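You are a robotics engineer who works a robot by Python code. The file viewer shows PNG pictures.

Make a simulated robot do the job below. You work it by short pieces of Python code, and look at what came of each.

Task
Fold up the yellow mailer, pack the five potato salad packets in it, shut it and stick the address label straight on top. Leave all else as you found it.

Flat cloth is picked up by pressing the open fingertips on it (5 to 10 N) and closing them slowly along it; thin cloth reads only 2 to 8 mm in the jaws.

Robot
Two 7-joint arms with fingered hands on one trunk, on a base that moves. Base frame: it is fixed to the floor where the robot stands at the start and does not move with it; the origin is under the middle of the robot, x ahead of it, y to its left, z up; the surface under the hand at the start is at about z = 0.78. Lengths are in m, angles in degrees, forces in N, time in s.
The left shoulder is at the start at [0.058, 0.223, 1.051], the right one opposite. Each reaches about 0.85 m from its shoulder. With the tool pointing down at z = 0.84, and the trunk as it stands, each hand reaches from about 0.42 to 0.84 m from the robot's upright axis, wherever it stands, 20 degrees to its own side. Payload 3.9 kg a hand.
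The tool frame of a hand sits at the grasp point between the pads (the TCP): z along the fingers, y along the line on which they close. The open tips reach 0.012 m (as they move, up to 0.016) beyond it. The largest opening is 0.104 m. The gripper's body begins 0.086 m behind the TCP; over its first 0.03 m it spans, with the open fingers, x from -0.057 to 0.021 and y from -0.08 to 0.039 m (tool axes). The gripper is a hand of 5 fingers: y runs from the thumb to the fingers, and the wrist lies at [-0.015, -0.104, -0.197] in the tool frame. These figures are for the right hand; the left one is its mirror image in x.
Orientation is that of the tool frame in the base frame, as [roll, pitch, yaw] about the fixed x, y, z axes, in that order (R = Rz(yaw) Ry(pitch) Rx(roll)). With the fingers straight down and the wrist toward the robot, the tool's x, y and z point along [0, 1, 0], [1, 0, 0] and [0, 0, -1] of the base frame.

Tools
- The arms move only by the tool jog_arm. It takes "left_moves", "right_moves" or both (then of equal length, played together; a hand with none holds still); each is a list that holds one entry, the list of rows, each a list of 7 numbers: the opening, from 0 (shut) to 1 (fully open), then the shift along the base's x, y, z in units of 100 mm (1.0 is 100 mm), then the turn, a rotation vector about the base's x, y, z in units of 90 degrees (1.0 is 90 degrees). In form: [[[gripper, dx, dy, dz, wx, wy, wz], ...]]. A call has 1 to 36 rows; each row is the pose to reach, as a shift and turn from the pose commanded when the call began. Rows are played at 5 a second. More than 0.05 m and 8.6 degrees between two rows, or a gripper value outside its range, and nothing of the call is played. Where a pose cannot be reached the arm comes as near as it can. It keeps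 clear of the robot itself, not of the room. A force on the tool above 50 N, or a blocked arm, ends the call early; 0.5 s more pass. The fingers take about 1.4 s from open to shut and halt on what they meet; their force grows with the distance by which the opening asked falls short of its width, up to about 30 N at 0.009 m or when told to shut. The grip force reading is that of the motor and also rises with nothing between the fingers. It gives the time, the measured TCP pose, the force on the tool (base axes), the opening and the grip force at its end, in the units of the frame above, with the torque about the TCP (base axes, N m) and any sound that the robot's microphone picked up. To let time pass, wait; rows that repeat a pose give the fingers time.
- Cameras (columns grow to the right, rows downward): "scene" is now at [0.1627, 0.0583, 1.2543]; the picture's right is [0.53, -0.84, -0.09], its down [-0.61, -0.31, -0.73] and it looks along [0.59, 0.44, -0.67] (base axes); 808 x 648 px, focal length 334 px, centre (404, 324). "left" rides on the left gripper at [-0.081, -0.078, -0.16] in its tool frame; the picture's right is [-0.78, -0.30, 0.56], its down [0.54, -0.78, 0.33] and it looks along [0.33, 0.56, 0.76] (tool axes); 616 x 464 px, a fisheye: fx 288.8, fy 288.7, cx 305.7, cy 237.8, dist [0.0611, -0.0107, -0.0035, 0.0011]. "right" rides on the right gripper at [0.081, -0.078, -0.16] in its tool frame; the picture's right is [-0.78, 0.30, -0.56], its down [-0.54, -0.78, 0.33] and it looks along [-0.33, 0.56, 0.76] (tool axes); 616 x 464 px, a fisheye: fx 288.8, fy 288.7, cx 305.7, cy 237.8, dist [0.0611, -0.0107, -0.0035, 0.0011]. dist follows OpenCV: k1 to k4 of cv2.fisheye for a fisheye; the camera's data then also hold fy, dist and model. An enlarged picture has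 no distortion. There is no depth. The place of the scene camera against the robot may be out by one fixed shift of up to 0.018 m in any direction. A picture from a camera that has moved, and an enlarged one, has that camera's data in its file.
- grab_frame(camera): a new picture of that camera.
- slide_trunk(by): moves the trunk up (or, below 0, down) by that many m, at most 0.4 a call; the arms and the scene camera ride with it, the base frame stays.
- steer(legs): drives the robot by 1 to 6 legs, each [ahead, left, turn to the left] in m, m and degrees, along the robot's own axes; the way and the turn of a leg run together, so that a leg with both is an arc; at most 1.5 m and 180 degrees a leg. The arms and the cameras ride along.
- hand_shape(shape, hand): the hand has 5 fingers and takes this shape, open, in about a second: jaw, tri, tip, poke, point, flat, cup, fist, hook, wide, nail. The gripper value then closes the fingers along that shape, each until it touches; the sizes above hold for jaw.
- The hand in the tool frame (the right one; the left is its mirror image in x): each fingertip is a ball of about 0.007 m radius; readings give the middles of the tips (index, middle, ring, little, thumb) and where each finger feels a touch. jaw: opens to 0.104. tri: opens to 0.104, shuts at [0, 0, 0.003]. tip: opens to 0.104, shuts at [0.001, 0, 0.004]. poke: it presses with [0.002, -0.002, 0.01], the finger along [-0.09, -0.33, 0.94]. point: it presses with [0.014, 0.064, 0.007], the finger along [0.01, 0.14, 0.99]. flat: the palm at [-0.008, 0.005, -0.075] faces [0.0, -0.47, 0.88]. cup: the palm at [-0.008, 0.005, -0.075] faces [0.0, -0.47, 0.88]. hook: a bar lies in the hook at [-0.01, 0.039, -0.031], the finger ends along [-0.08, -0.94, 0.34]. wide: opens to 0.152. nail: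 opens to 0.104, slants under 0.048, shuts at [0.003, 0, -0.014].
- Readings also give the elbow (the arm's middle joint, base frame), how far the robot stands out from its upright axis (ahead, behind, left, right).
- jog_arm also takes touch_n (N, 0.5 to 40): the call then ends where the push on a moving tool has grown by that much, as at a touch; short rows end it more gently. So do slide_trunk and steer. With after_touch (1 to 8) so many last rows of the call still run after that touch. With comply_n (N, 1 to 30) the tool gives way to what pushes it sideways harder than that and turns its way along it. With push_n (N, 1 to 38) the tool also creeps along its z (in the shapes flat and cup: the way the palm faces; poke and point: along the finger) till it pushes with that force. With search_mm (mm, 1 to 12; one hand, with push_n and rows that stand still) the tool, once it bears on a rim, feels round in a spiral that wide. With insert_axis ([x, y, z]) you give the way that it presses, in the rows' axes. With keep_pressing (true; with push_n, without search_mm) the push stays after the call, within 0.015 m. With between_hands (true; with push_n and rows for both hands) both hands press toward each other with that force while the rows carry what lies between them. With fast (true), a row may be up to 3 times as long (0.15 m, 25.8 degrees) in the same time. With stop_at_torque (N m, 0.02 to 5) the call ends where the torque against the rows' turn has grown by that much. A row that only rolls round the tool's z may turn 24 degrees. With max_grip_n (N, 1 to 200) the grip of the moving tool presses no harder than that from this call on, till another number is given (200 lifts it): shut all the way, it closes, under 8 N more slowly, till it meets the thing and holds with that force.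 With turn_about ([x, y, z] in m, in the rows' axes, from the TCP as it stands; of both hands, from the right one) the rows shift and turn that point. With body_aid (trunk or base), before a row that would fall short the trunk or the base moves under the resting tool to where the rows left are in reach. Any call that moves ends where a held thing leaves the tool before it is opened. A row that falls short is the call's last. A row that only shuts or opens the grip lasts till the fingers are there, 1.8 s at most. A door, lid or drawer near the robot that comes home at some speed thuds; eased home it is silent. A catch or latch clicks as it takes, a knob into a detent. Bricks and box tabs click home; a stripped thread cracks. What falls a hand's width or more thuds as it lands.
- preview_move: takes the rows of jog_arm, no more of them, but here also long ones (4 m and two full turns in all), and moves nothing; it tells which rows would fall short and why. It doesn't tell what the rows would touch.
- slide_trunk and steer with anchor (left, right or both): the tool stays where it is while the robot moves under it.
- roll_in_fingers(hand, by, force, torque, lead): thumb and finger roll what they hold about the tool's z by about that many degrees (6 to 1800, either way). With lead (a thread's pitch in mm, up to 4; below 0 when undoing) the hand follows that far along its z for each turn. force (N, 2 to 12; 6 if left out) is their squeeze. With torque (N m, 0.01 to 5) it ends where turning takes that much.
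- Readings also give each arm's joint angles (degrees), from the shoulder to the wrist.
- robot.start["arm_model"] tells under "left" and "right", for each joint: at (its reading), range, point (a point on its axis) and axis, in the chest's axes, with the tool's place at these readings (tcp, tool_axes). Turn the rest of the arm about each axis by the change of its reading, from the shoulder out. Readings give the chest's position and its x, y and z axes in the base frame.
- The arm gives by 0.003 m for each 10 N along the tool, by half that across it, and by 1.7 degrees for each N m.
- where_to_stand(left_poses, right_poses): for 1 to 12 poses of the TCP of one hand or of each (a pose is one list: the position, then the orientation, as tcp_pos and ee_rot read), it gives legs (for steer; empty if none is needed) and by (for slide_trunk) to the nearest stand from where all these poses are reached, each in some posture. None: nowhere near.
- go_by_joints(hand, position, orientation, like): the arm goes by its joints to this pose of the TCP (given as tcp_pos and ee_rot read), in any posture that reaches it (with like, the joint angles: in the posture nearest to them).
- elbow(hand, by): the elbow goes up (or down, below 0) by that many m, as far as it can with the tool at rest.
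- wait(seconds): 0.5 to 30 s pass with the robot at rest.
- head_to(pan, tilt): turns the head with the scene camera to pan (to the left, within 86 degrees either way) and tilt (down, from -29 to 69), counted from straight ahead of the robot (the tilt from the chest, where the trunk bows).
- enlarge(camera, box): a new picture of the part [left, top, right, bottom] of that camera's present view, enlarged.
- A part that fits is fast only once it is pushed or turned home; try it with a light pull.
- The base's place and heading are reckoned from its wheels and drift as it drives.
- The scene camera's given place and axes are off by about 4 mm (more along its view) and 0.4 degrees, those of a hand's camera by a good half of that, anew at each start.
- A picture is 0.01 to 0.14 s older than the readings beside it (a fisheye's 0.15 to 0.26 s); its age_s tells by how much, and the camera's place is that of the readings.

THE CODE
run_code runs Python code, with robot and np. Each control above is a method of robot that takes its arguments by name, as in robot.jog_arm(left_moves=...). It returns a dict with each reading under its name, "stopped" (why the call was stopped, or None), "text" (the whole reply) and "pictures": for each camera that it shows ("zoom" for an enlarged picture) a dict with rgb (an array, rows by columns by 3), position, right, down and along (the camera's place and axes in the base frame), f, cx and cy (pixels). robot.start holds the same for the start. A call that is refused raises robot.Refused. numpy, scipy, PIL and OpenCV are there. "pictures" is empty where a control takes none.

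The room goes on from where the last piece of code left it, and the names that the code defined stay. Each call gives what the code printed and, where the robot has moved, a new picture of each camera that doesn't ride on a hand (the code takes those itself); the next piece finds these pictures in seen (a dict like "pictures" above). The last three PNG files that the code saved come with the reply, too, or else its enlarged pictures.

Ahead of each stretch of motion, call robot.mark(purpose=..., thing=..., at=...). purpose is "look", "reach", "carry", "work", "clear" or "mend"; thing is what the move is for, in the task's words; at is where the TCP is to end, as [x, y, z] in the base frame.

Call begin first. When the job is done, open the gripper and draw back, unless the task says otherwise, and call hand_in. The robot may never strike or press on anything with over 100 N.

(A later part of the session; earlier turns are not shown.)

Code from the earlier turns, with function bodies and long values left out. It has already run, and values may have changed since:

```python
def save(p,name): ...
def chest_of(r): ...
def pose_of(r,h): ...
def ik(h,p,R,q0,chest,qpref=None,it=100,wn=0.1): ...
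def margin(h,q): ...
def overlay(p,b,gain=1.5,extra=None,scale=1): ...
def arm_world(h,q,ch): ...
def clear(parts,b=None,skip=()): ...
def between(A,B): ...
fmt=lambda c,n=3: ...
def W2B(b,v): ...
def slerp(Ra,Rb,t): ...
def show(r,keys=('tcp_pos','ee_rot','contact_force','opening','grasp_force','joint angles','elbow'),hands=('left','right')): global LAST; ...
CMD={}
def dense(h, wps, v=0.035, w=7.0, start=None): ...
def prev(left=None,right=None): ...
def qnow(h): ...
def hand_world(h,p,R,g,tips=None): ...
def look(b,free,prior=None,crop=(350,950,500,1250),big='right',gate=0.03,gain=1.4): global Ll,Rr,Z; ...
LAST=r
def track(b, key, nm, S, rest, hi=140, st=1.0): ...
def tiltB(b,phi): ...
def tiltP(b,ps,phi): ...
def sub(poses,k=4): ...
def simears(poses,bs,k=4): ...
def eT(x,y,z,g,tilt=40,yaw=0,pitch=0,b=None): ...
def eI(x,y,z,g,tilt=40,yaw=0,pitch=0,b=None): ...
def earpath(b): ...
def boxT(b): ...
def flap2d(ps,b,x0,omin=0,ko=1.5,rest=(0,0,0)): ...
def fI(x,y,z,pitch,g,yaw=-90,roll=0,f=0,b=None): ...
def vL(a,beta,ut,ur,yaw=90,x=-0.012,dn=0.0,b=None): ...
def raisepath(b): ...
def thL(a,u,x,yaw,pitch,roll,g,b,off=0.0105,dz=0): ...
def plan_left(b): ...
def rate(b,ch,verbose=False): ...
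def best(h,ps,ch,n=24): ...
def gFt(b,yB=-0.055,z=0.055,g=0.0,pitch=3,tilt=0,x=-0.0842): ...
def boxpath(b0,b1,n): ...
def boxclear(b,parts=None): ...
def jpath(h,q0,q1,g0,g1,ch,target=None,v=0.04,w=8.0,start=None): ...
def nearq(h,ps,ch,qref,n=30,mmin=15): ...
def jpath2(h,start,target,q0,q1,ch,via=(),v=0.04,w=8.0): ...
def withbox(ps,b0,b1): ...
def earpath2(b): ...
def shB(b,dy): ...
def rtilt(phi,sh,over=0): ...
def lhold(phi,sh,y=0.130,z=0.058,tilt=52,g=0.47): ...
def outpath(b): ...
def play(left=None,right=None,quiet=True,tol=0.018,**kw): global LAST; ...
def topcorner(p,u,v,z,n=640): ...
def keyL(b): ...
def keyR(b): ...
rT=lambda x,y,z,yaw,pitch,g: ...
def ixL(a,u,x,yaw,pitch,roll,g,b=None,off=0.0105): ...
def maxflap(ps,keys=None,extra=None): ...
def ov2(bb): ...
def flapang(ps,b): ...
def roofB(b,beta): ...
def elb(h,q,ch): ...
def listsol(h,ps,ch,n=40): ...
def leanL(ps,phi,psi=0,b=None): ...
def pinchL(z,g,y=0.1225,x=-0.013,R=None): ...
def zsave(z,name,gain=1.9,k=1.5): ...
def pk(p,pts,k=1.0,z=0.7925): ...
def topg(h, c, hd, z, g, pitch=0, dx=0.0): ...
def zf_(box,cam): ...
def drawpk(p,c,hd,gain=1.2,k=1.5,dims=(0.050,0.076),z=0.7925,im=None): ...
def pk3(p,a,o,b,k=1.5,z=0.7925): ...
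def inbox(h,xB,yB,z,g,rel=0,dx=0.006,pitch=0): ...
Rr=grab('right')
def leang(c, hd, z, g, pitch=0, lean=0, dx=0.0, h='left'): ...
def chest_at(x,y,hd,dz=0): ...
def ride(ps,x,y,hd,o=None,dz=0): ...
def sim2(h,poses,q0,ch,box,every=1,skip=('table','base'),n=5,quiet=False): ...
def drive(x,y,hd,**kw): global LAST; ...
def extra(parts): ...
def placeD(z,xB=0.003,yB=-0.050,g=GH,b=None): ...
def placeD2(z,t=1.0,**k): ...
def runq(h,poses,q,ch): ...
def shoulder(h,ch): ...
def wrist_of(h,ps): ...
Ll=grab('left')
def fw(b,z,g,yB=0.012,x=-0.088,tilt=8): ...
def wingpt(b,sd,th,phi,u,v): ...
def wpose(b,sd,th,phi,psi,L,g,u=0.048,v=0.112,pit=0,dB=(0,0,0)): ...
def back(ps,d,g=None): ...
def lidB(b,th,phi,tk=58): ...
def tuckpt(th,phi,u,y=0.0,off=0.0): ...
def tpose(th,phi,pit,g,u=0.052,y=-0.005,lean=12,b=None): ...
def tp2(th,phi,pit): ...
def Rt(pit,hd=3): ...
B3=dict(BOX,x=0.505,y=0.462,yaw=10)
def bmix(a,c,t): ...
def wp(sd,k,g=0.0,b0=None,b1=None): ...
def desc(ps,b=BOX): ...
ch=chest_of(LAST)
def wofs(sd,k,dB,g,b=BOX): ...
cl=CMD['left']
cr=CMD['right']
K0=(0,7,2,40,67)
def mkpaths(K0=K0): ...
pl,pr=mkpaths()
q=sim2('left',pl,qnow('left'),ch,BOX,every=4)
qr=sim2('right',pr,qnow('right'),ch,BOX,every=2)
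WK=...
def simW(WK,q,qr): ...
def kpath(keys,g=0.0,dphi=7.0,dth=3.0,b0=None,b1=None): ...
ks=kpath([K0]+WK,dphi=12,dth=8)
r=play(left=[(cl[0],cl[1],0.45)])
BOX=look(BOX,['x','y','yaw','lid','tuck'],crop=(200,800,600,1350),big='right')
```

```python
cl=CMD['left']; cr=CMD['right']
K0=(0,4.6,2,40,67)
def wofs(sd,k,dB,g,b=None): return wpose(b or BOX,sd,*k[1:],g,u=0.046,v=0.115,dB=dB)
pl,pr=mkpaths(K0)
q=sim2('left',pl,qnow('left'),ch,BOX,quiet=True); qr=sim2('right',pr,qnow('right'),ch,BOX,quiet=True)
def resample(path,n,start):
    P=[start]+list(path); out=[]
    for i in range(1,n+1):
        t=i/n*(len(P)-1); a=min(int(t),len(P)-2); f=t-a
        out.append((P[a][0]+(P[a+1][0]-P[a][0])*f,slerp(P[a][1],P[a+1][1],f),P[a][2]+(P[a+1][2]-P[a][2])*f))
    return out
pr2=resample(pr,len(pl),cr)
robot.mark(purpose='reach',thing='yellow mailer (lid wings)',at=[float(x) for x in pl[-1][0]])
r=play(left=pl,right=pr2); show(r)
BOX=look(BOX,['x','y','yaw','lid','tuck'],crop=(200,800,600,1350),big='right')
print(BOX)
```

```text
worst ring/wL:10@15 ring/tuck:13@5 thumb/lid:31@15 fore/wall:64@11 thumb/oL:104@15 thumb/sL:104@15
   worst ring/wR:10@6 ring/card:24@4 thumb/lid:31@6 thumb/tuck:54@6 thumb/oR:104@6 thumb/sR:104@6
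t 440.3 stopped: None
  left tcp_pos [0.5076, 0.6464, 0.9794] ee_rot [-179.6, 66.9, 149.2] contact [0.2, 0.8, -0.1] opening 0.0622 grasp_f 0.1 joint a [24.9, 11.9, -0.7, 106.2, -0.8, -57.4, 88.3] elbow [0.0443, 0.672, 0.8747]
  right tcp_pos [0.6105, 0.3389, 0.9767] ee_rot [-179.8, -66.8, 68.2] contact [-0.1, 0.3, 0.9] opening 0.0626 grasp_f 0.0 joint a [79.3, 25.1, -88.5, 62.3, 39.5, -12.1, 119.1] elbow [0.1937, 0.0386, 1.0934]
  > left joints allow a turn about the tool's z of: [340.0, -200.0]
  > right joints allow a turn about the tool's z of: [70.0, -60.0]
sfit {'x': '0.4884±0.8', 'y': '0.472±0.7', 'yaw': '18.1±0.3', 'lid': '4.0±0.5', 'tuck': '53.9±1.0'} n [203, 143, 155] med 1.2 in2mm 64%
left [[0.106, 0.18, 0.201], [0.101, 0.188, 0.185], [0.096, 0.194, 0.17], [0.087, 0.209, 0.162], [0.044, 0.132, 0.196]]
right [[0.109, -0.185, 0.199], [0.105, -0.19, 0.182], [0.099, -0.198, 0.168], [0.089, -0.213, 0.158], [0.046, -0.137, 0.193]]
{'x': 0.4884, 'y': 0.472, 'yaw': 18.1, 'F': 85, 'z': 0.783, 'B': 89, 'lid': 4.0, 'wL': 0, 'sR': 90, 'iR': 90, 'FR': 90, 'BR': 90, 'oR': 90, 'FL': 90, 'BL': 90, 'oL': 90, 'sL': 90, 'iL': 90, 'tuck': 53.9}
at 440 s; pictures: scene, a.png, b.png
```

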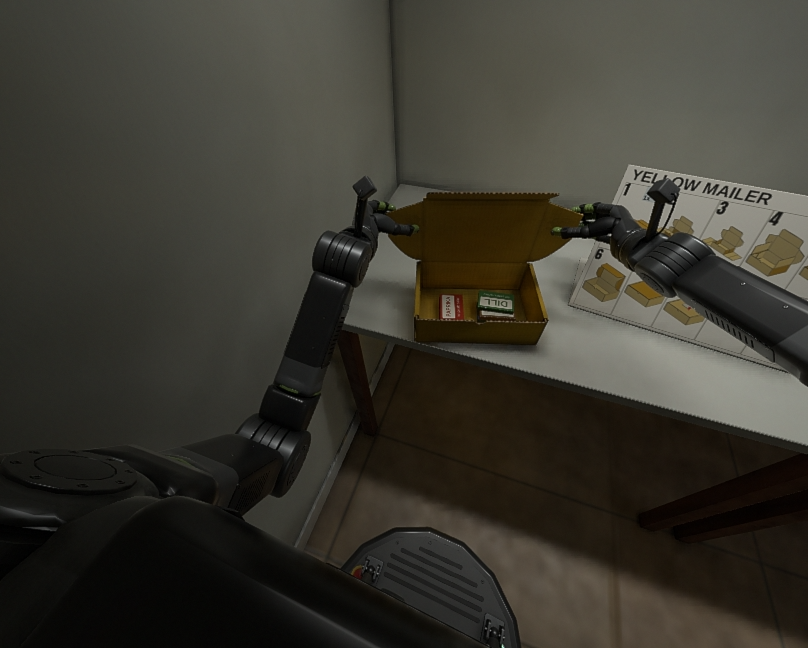

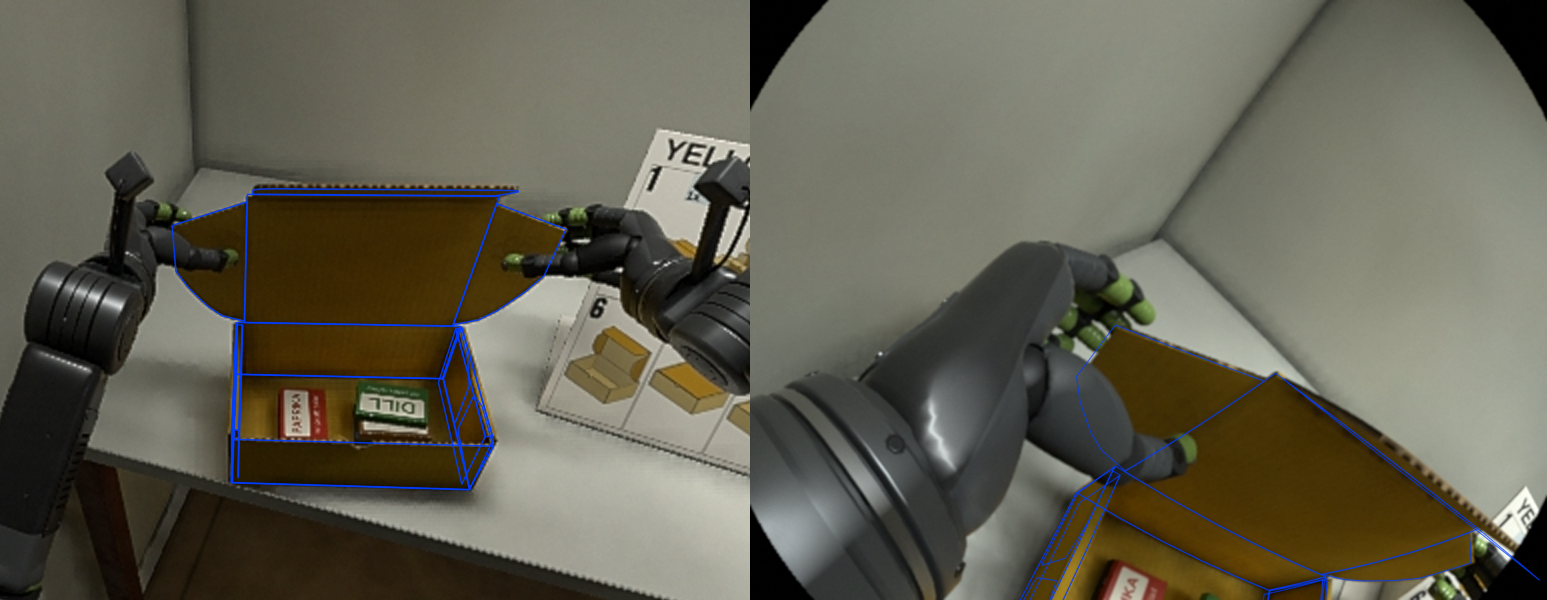

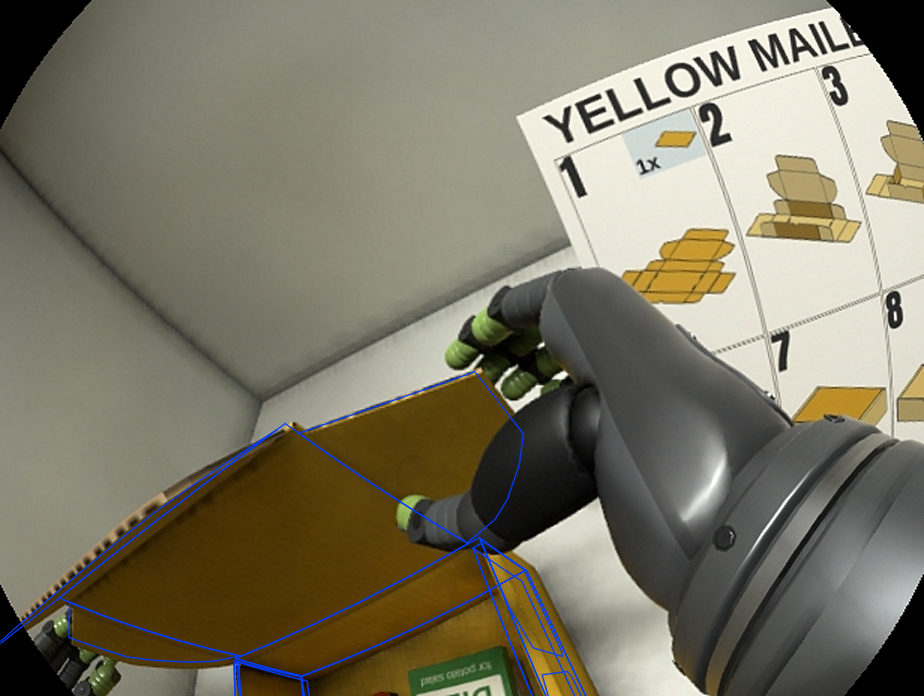

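```python
BW=dict(BOX)
WK=[(0,4,16,43,68),(0.3,4,34,50,70),(0.6,4,54,58,73),(0.85,4,75,66,76),(1,4,96,73,78),(1,14,95,73,80),(1,24,92,73,83),(1,33,90,73,86),(1,40,90,73,88)]
ks=[((0,4,2,40,67),0.42),((0,4,3,40,67),0.25),((0,4,6,41,67),0.1),((0,4,11,42,68),0.0),(WK[0],0.0),((0,4,18,44,68),0.0)]
robot.mark(purpose='work',thing='yellow mailer (fold lid wings in)',at=[float(x) for x in wp(1,ks[-1][0])[0]])
r=play(left=[wp(1,k,g,BW) for k,g in ks],right=[wp(-1,k,g,BW) for k,g in ks],max_grip_n=30); show(r)
print(r.get('left_touch'),r.get('right_touch'))
BOX=look(dict(BOX,wL=22,wR=22),['x','y','yaw','lid','tuck','wL','wR'],crop=(200,800,600,1350),big='right')
print(BOX)
```

```text
t 442.8 stopped: None
  left tcp_pos [0.4964, 0.6442, 0.9805] ee_rot [179.2, 68.0, 151.3] contact [0.1, 2.1, 5.3] opening 0.0097 grasp_f 30.4 joint a [23.1, 11.9, -2.8, 108.6, -6.9, -58.1, 94.5] elbow [0.0314, 0.6719, 0.8685]
  right tcp_pos [0.596, 0.3365, 0.9793] ee_rot [179.6, -68.0, 64.6] contact [1.2, -1.8, 2.2] opening 0.0087 grasp_f 30.5 joint a [71.5, 26.7, -75.9, 70.0, 25.3, -21.4, 124.5] elbow [0.1779, 0.0256, 1.0586]
  > left_touch: [[-0.0024, 0.0038, 0.0007], [0.0122, 0.0076, 0.0009], [0.0277, 0.0118, -0.0021], [0.0395, 0.0151, -0.0075], [-0.0011, 0.0015, 0.0008]]
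  > right_touch: [[0.003, 0.0044, 0.0008], [-0.0116, 0.0072, 0.001], [-0.0271, 0.0113, -0.0009], [-0.0422, 0.0162, -0.0057], [0.0016, 0.0009, 0.0014]]
  > left joints allow a turn about the tool's z of: [340.0, -100.0]
  > right joints allow a turn about the tool's z of: [90.0, -70.0]
[[-0.0024, 0.0038, 0.0007], [0.0122, 0.0076, 0.0009], [0.0277, 0.0118, -0.0021], [0.0395, 0.0151, -0.0075], [-0.0011, 0.0015, 0.0008]] [[0.003, 0.0044, 0.0008], [-0.0116, 0.0072, 0.001], [-0.0271, 0.0113, -0.0009], [-0.0422, 0.0162, -0.0057], [0.0016, 0.0009, 0.0014]]
sfit {'x': '0.483±1.1', 'y': '0.4711±0.7', 'yaw': '16.8±0.4', 'lid': '2.2±0.7', 'tuck': '53.1±1.3', 'wL': '14.6±4.0', 'wR': '10.4±3.8'} n [204, 122, 122] med 1.0 in2mm 71%
left [[0.071, 0.165, 0.2], [0.07, 0.171, 0.186], [0.068, 0.182, 0.173], [0.054, 0.192, 0.162], [0.06, 0.16, 0.199]]
right [[0.078, -0.164, 0.198], [0.077, -0.17, 0.186], [0.074, -0.179, 0.171], [0.062, -0.192, 0.161], [0.067, -0.161, 0.197]]
{'x': 0.483, 'y': 0.4711, 'yaw': 16.8, 'F': 85, 'z': 0.783, 'B': 89, 'lid': 2.2, 'wL': 14.6, 'sR': 90, 'iR': 90, 'FR': 90, 'BR': 90, 'oR': 90, 'FL': 90, 'BL': 90, 'oL': 90, 'sL': 90, 'iL': 90, 'tuck': 53.1, 'wR': 10.4}
at 443 s; pictures: scene, a.png, b.png
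```

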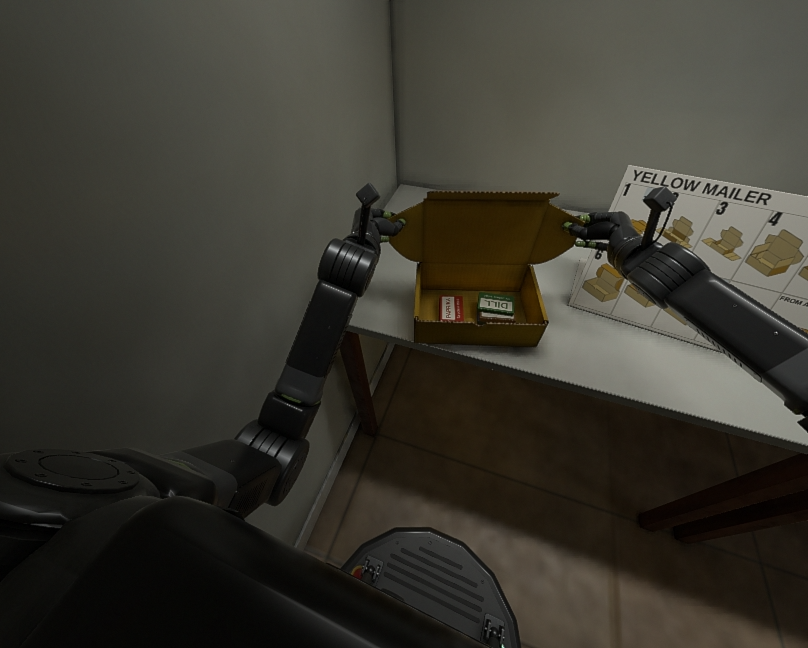

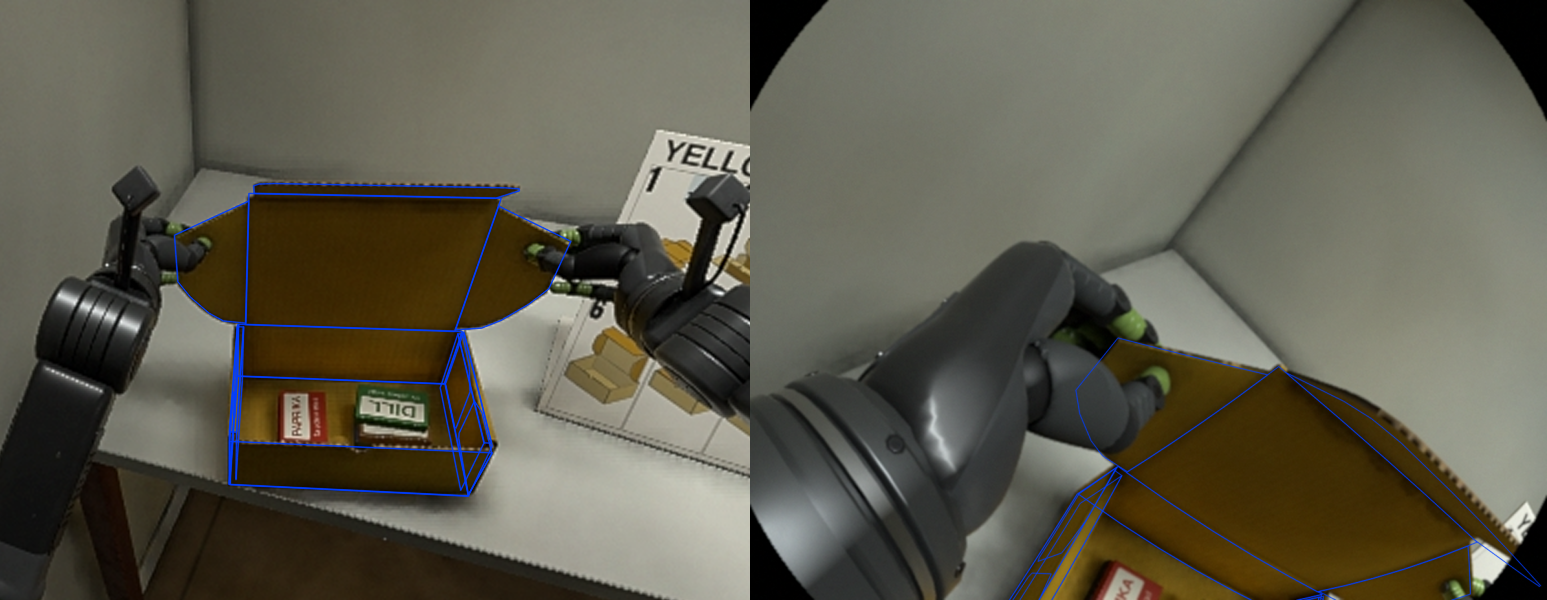

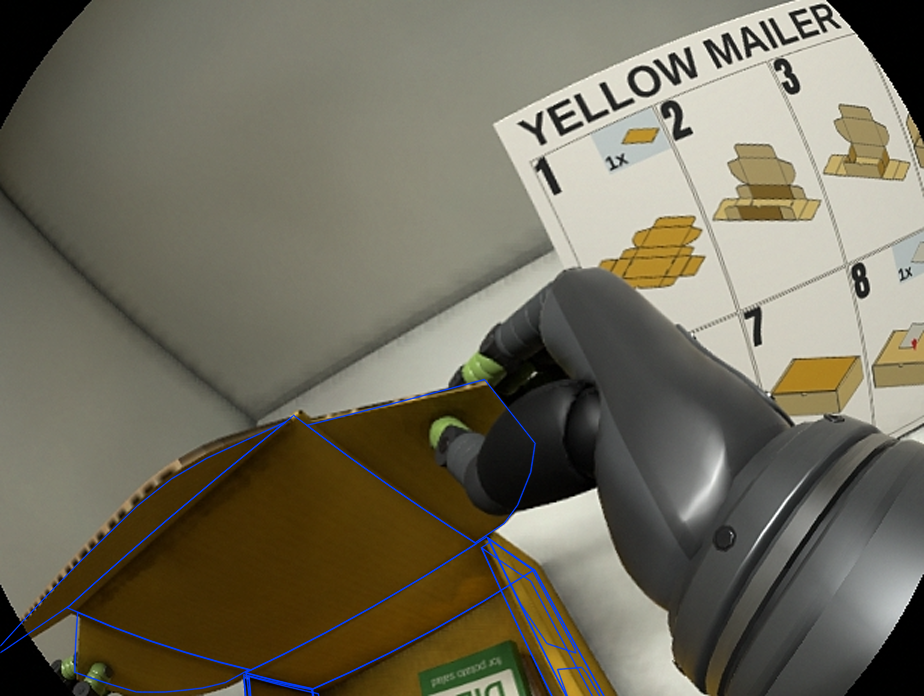

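```python
VV={1:0.118,-1:0.1168}; UU={1:0.046,-1:0.046}
def wq(sd,k,g=0.0,b0=None,b1=None): return wpose(bmix(b0 or BW,b1 or B3,k[0]),sd,*k[1:],g,u=UU[sd],v=VV[sd])
WK=[(0,4,18,44,68),(0.3,4,36,50,70),(0.6,4,56,57,73),(0.85,4,76,65,76),(1,4,96,73,78),(1,14,95,73,80),(1,24,92,73,83),(1,33,90,73,86),(1,40,90,73,88)]
ks=kpath(WK[:3],dphi=6.5)
robot.mark(purpose='work',thing='yellow mailer (fold lid wings in)',at=[float(x) for x in wq(1,WK[4])[0]])
r=play(left=[wq(1,k) for k in ks],right=[wq(-1,k) for k in ks]); show(r)
BOX=look(dict(bmix(BW,B3,0.6),lid=3,wL=56,wR=56),['x','y','yaw','lid','tuck','wL','wR'],crop=(200,800,600,1350),big='right')
print(BOX, bmix(BW,B3,0.6))
```

```text
[right is [ 1. -5. -3.] mm off its aim]
t 444.7 stopped: None
  left tcp_pos [0.5017, 0.6164, 0.9781] ee_rot [179.6, 72.6, 160.6] contact [-1.5, 5.4, -0.3] opening 0.007 grasp_f 30.5 joint a [24.2, 12.0, -14.5, 106.5, -26.5, -60.8, 117.5] elbow [0.0352, 0.6674, 0.8746]
  right tcp_pos [0.5686, 0.3309, 0.9747] ee_rot [178.7, -72.5, 47.2] contact [1.4, -5.7, -0.1] opening 0.0069 grasp_f 30.5 joint a [55.9, 22.7, -59.8, 84.6, -7.4, -47.4, 143.1] elbow [0.1489, 0.0468, 0.9874]
  > left_touch: [[-0.0077, 0.004, 0.0025], [0.0095, 0.0054, 0.0024], [0.0286, 0.0063, -0.002], -, [-0.0021, 0.0012, 0.0002]]
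  > right_touch: [[0.0066, 0.0036, 0.0025], [-0.0104, 0.0065, 0.0022], [-0.0292, 0.0091, -0.0003], [-0.0414, 0.0118, -0.009], [0.0021, 0.0028, -0.0006]]
  > left joints allow a turn about the tool's z of: [70.0, -140.0]
  > right joints allow a turn about the tool's z of: [150.0, -40.0]
sfit {'x': '0.4987±1.3', 'y': '0.4732±1.0', 'yaw': '11.1±0.6', 'lid': '5.9±0.9', 'tuck': '51.4±1.7', 'wL': '54.3±3.9', 'wR': '40.6±4.2'} n [178, 111, 113] med 1.4 in2mm 64%
left [[0.039, 0.144, 0.201], [0.035, 0.147, 0.185], [0.028, 0.156, 0.17], [0.016, 0.163, 0.159], [0.029, 0.136, 0.197]]
right [[0.05, -0.156, 0.198], [0.047, -0.163, 0.181], [0.042, -0.17, 0.166], [0.028, -0.179, 0.157], [0.039, -0.151, 0.194]]
{'x': 0.4987, 'y': 0.4732, 'yaw': 11.1, 'F': 85, 'z': 0.783, 'B': 89, 'lid': 5.9, 'wL': 54.3, 'sR': 90, 'iR': 90, 'FR': 90, 'BR': 90, 'oR': 90, 'FL': 90, 'BL': 90, 'oL': 90, 'sL': 90, 'iL': 90, 'tuck': 51.4, 'wR': 40.6} {'x': 0.49836, 'y': 0.466, 'yaw': 13.240000000000002, 'F': 85, 'z': 0.783, 'B': 89, 'lid': 4.0, 'wL': 0, 'sR': 90, 'iR': 90, 'FR': 90, 'BR': 90, 'oR': 90, 'FL': 90, 'BL': 90, 'oL': 90, 'sL': 90, 'iL': 90, 'tuck': 53.9}
at 445 s; pictures: scene, a.png, b.png
```

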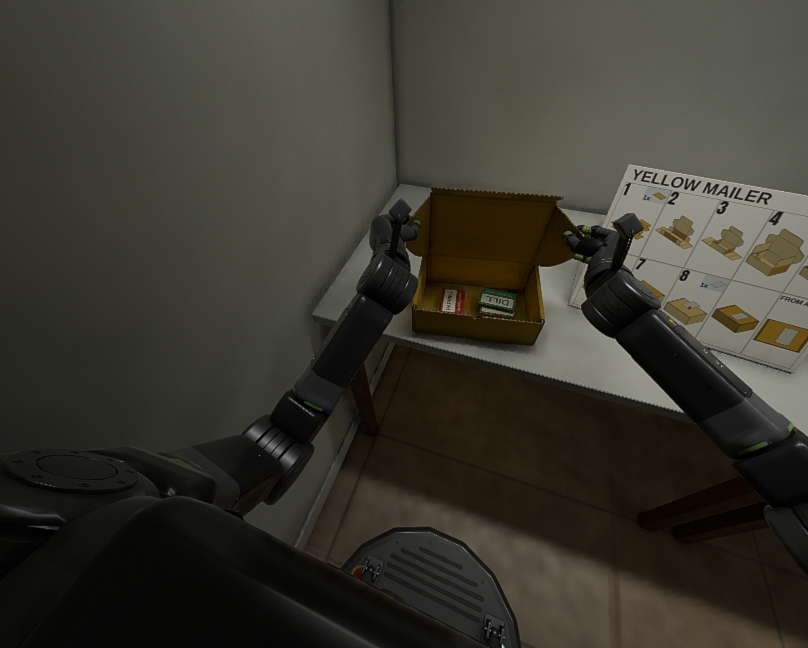

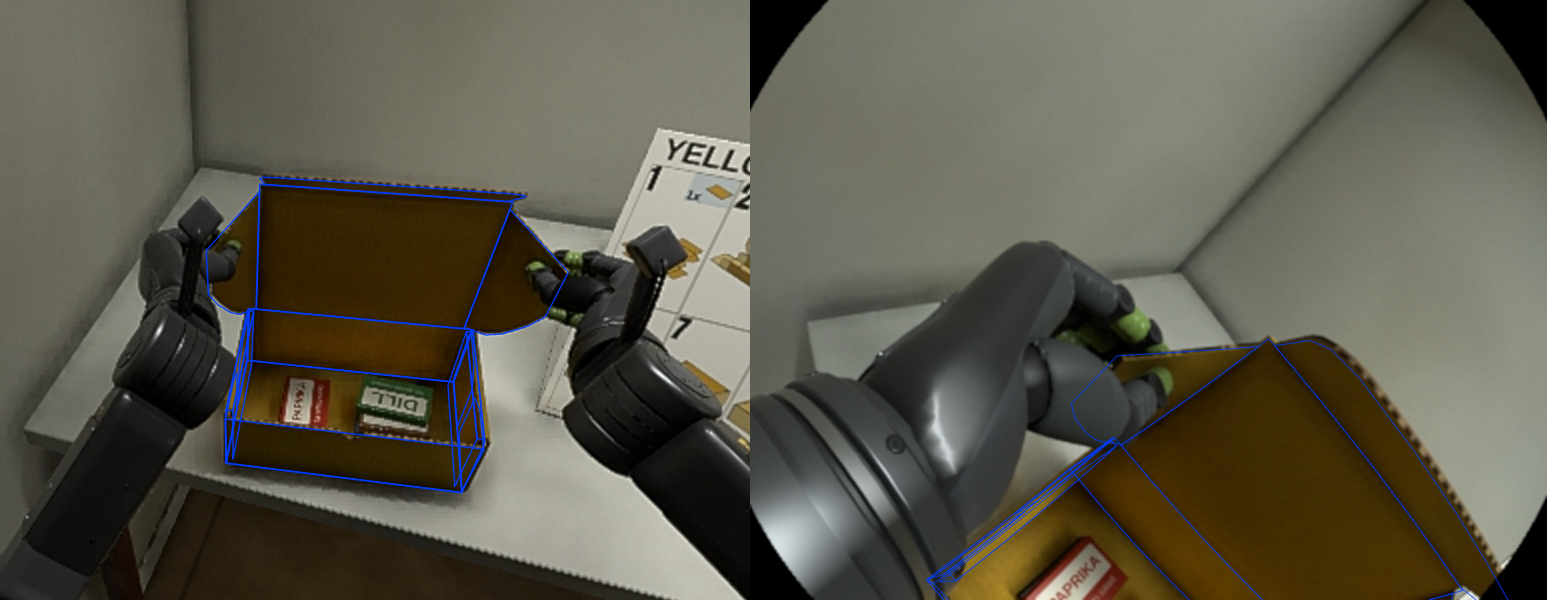

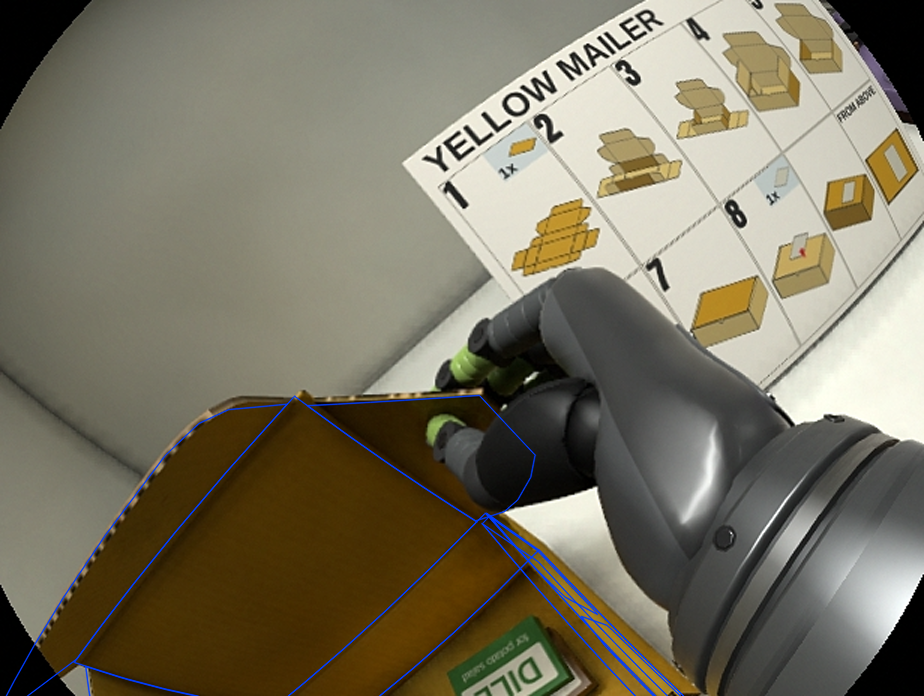

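```python
BW=dict(BOX); UU={1:0.044,-1:0.0455}; VV={1:0.1155,-1:0.114}
def wk(sd,th,phi,psi,L,g=0.0,b=None,dB=(0,0,0)): return wpose(b or BW,sd,th,phi,psi,L,g,u=UU[sd],v=VV[sd],dB=dB)
print([np.round(W2B(BW,CMD[h][0]),4) for h in ('left','right')],[np.round(W2B(BW,pose_of(LAST,h)[0]),4) for h in ('left','right')])
print(np.round(wingpt(BW,1,5.9,58,UU[1],VV[1]),4),np.round(wingpt(BW,-1,5.9,38,UU[-1],VV[-1]),4))
KL=[(6.5,68,62,74),(7.5,78,66,76),(8.5,89,69,77),(9.5,100,72,79)]
KR=[(6.5,56,58,74),(7.5,71,63,76),(8.5,86,68,77),(9.5,100,72,79)]
pl=dense('left',[wk(1,*k)+(2,) for k in KL]); pr=dense('right',[wk(-1,*k)+(2,) for k in KR])
ch=chest_of(LAST); bb=lidB(BW,9.5,98,52)
sim2('left',pl[-1:],qnow('left'),ch,bb,skip=('table','base','wL')); sim2('right',pr[-1:],qnow('right'),ch,bb,skip=('table','base','wR'))
print([np.round(W2B(BW,p[0]),4) for p in pl[1::2]],[np.round(W2B(BW,p[0]),4) for p in pr[1::2]])
print(between(hand_world('left',*pl[-1]),hand_world('right',*pr[-1])))
```

```text
[array([0.0299, 0.137 , 0.1961]), array([ 0.0406, -0.1482,  0.1949])] [array([0.0305, 0.1399, 0.1951]), array([ 0.0412, -0.1531,  0.1917])]
[0.0343 0.1403 0.1921] [ 0.0437 -0.1529  0.1915]
0 [0.499 0.585 0.971] e0 [ 23  -1 -17 100 -54 -62 133] m22 el [0.03 0.6  0.86] idx/lid:31 mid/lid:36 thumb/lid:38 ring/lid:45 idx/tuck:51
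   worst idx/lid:31@0 idx/tuck:51@0 lit/sL:59@0 lit/oL:59@0 lit/iL:59@0 lit/FL:67@0
0 [0.54  0.37  0.969] e0 [ 49   9 -58  83 -32 -68 156] m16 el [0.14 0.13 0.94] idx/lid:32 mid/lid:38 thumb/lid:39 ring/lid:46 idx/tuck:53
   worst idx/lid:32@0 idx/tuck:53@0 lit/sR:57@0 lit/oR:57@0 lit/iR:57@0 lit/FR:65@0
[array([0.0296, 0.1335, 0.1911]), array([0.0255, 0.1261, 0.1899]), array([0.0227, 0.1178, 0.1887]), array([0.0214, 0.1094, 0.1878])] [array([ 0.0329, -0.1424,  0.19  ]), array([ 0.0257, -0.1318,  0.1884]), array([ 0.0215, -0.1202,  0.187 ]), array([ 0.0202, -0.1091,  0.186 ])]
(np.float64(0.03717823789227711), 'wrist', 'wrist')
at 445 s; pictures: none, as the robot has not moved
```

```python
VV={1:0.118,-1:0.116}
pl=dense('left',[wk(1,*k)+(2,) for k in KL]); pr=dense('right',[wk(-1,*k)+(2,) for k in KR])
robot.mark(purpose='work',thing='yellow mailer (fold lid wings in)',at=[float(x) for x in pl[-1][0]])
r=play(left=pl,right=pr); show(r)
BOX=look(dict(BW,lid=8,wL=96,wR=96),['x','y','yaw','lid','tuck','wL','wR'],crop=(200,800,600,1350),big='right')
print(BOX)
```

```text
[right is [-1. -5. -2.] mm off its aim]
t 446.9 stopped: None
  left tcp_pos [0.4965, 0.5881, 0.9732] ee_rot [179.2, 79.1, 173.5] contact [-2.5, 6.2, 1.7] opening 0.0064 grasp_f 29.9 joint a [28.7, 11.6, -30.4, 99.9, -47.2, -74.2, 143.2] elbow [0.0602, 0.6592, 0.8808]
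  right tcp_pos [0.5384, 0.3646, 0.9693] ee_rot [179.1, -78.7, 28.8] contact [2.3, -8.4, 1.9] opening 0.0065 grasp_f 29.6 joint a [49.2, 9.3, -58.9, 83.6, -31.9, -69.0, 156.9] elbow [0.1411, 0.1225, 0.9464]
  > left_touch: [[-0.0051, 0.0053, 0.0041], [0.0103, 0.0052, 0.0062], -, -, [-0.0012, 0.0, -0.0009]]
  > right_touch: [[0.0056, 0.0045, 0.005], [-0.0077, 0.0052, 0.0067], [-0.0258, 0.0007, 0.0012], -, [0.0024, -0.0003, -0.0014]]
  > left joints allow a turn about the tool's z of: [230.0, -110.0]
  > right joints allow a turn about the tool's z of: [110.0, -240.0]
sfit {'x': '0.5004±2.3', 'y': '0.4763±2.3', 'yaw': '5.1±1.9', 'lid': '9.3±1.1', 'tuck': '53.0±1.8', 'wL': '91.5±3.6', 'wR': '96.0±40.0'} n [97, 213, 147] med 2.7 in2mm 36%
left [[0.012, 0.118, 0.195], [0.009, 0.121, 0.179], [-0.0, 0.122, 0.165], [-0.013, 0.121, 0.151], [0.005, 0.107, 0.193]]
right [[0.035, -0.121, 0.191], [0.031, -0.123, 0.176], [0.025, -0.123, 0.16], [0.014, -0.133, 0.147], [0.027, -0.11, 0.189]]
{'x': 0.5004, 'y': 0.4763, 'yaw': 5.1, 'F': 85, 'z': 0.783, 'B': 89, 'lid': 9.3, 'wL': 91.5, 'sR': 90, 'iR': 90, 'FR': 90, 'BR': 90, 'oR': 90, 'FL': 90, 'BL': 90, 'oL': 90, 'sL': 90, 'iL': 90, 'tuck': 53.0, 'wR': 96.0}
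at 447 s; pictures: scene, a.png, b.png
```

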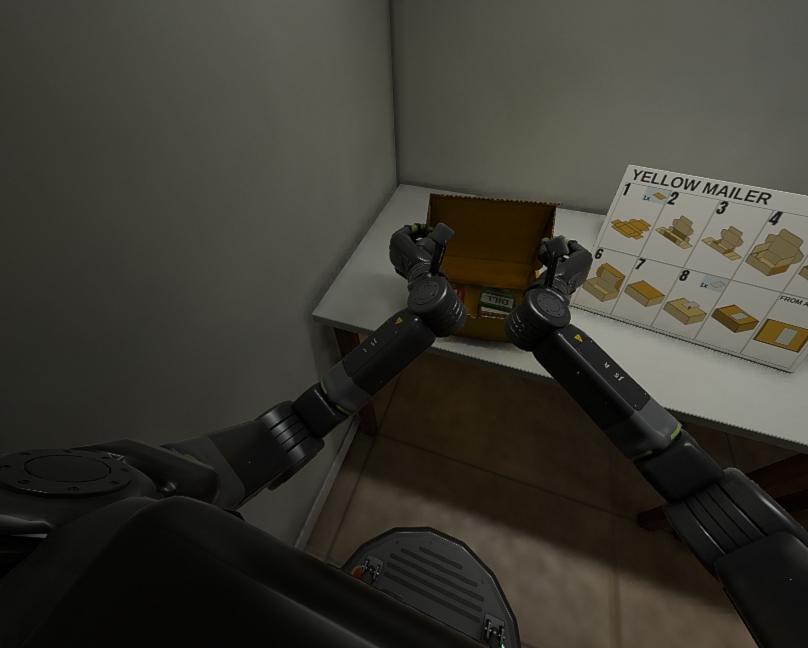

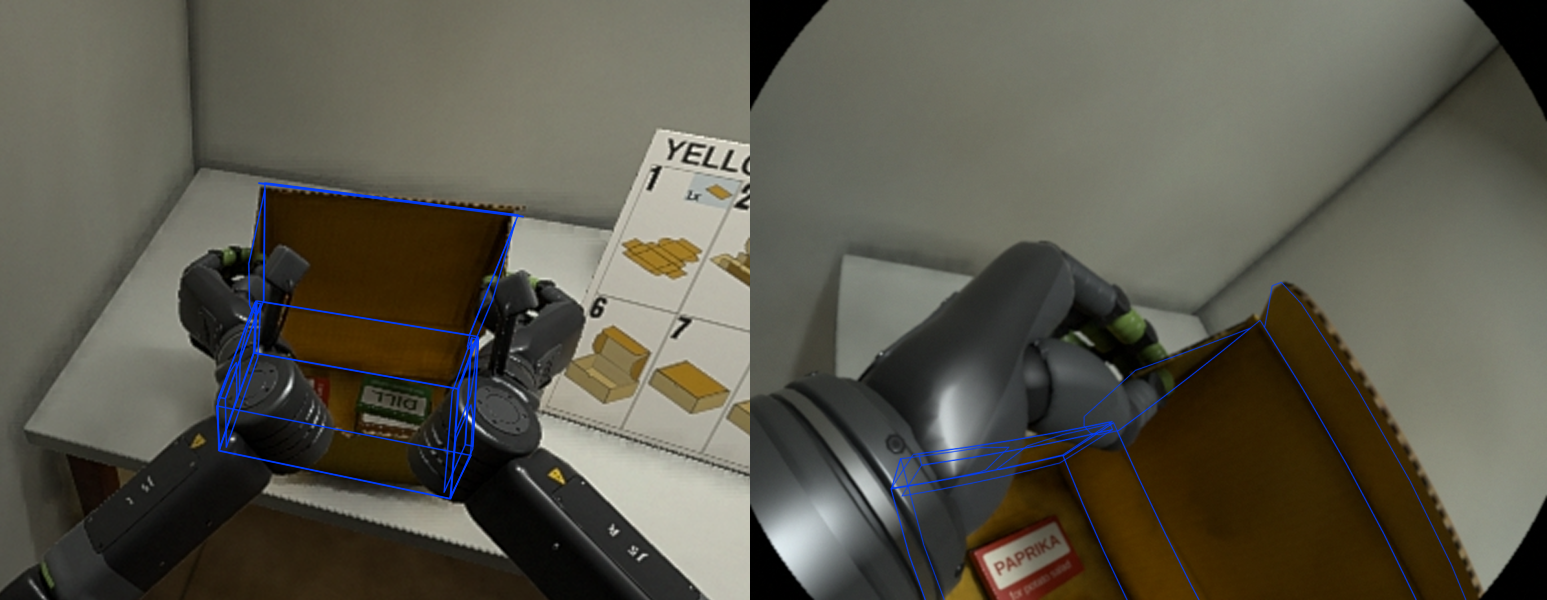

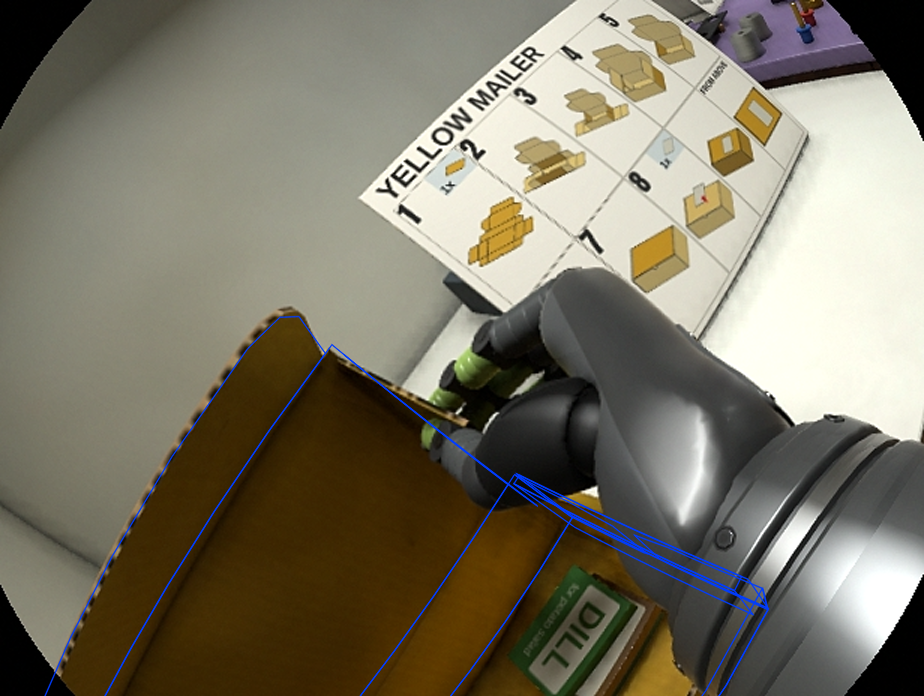

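```python
b=dict(BW,lid=8,wL=92,wR=92)
save(overlay(Ll,b,1.6,scale=2.2),'a.png'); save(overlay(Rr,b,1.6,scale=2.2),'b.png')
z=zf_([370,170,610,362],'scene'); save(overlay(z,b,1.5,scale=1.5),'c.png')
```

```text
at 447 s; pictures: a.png, b.png, c.png
```

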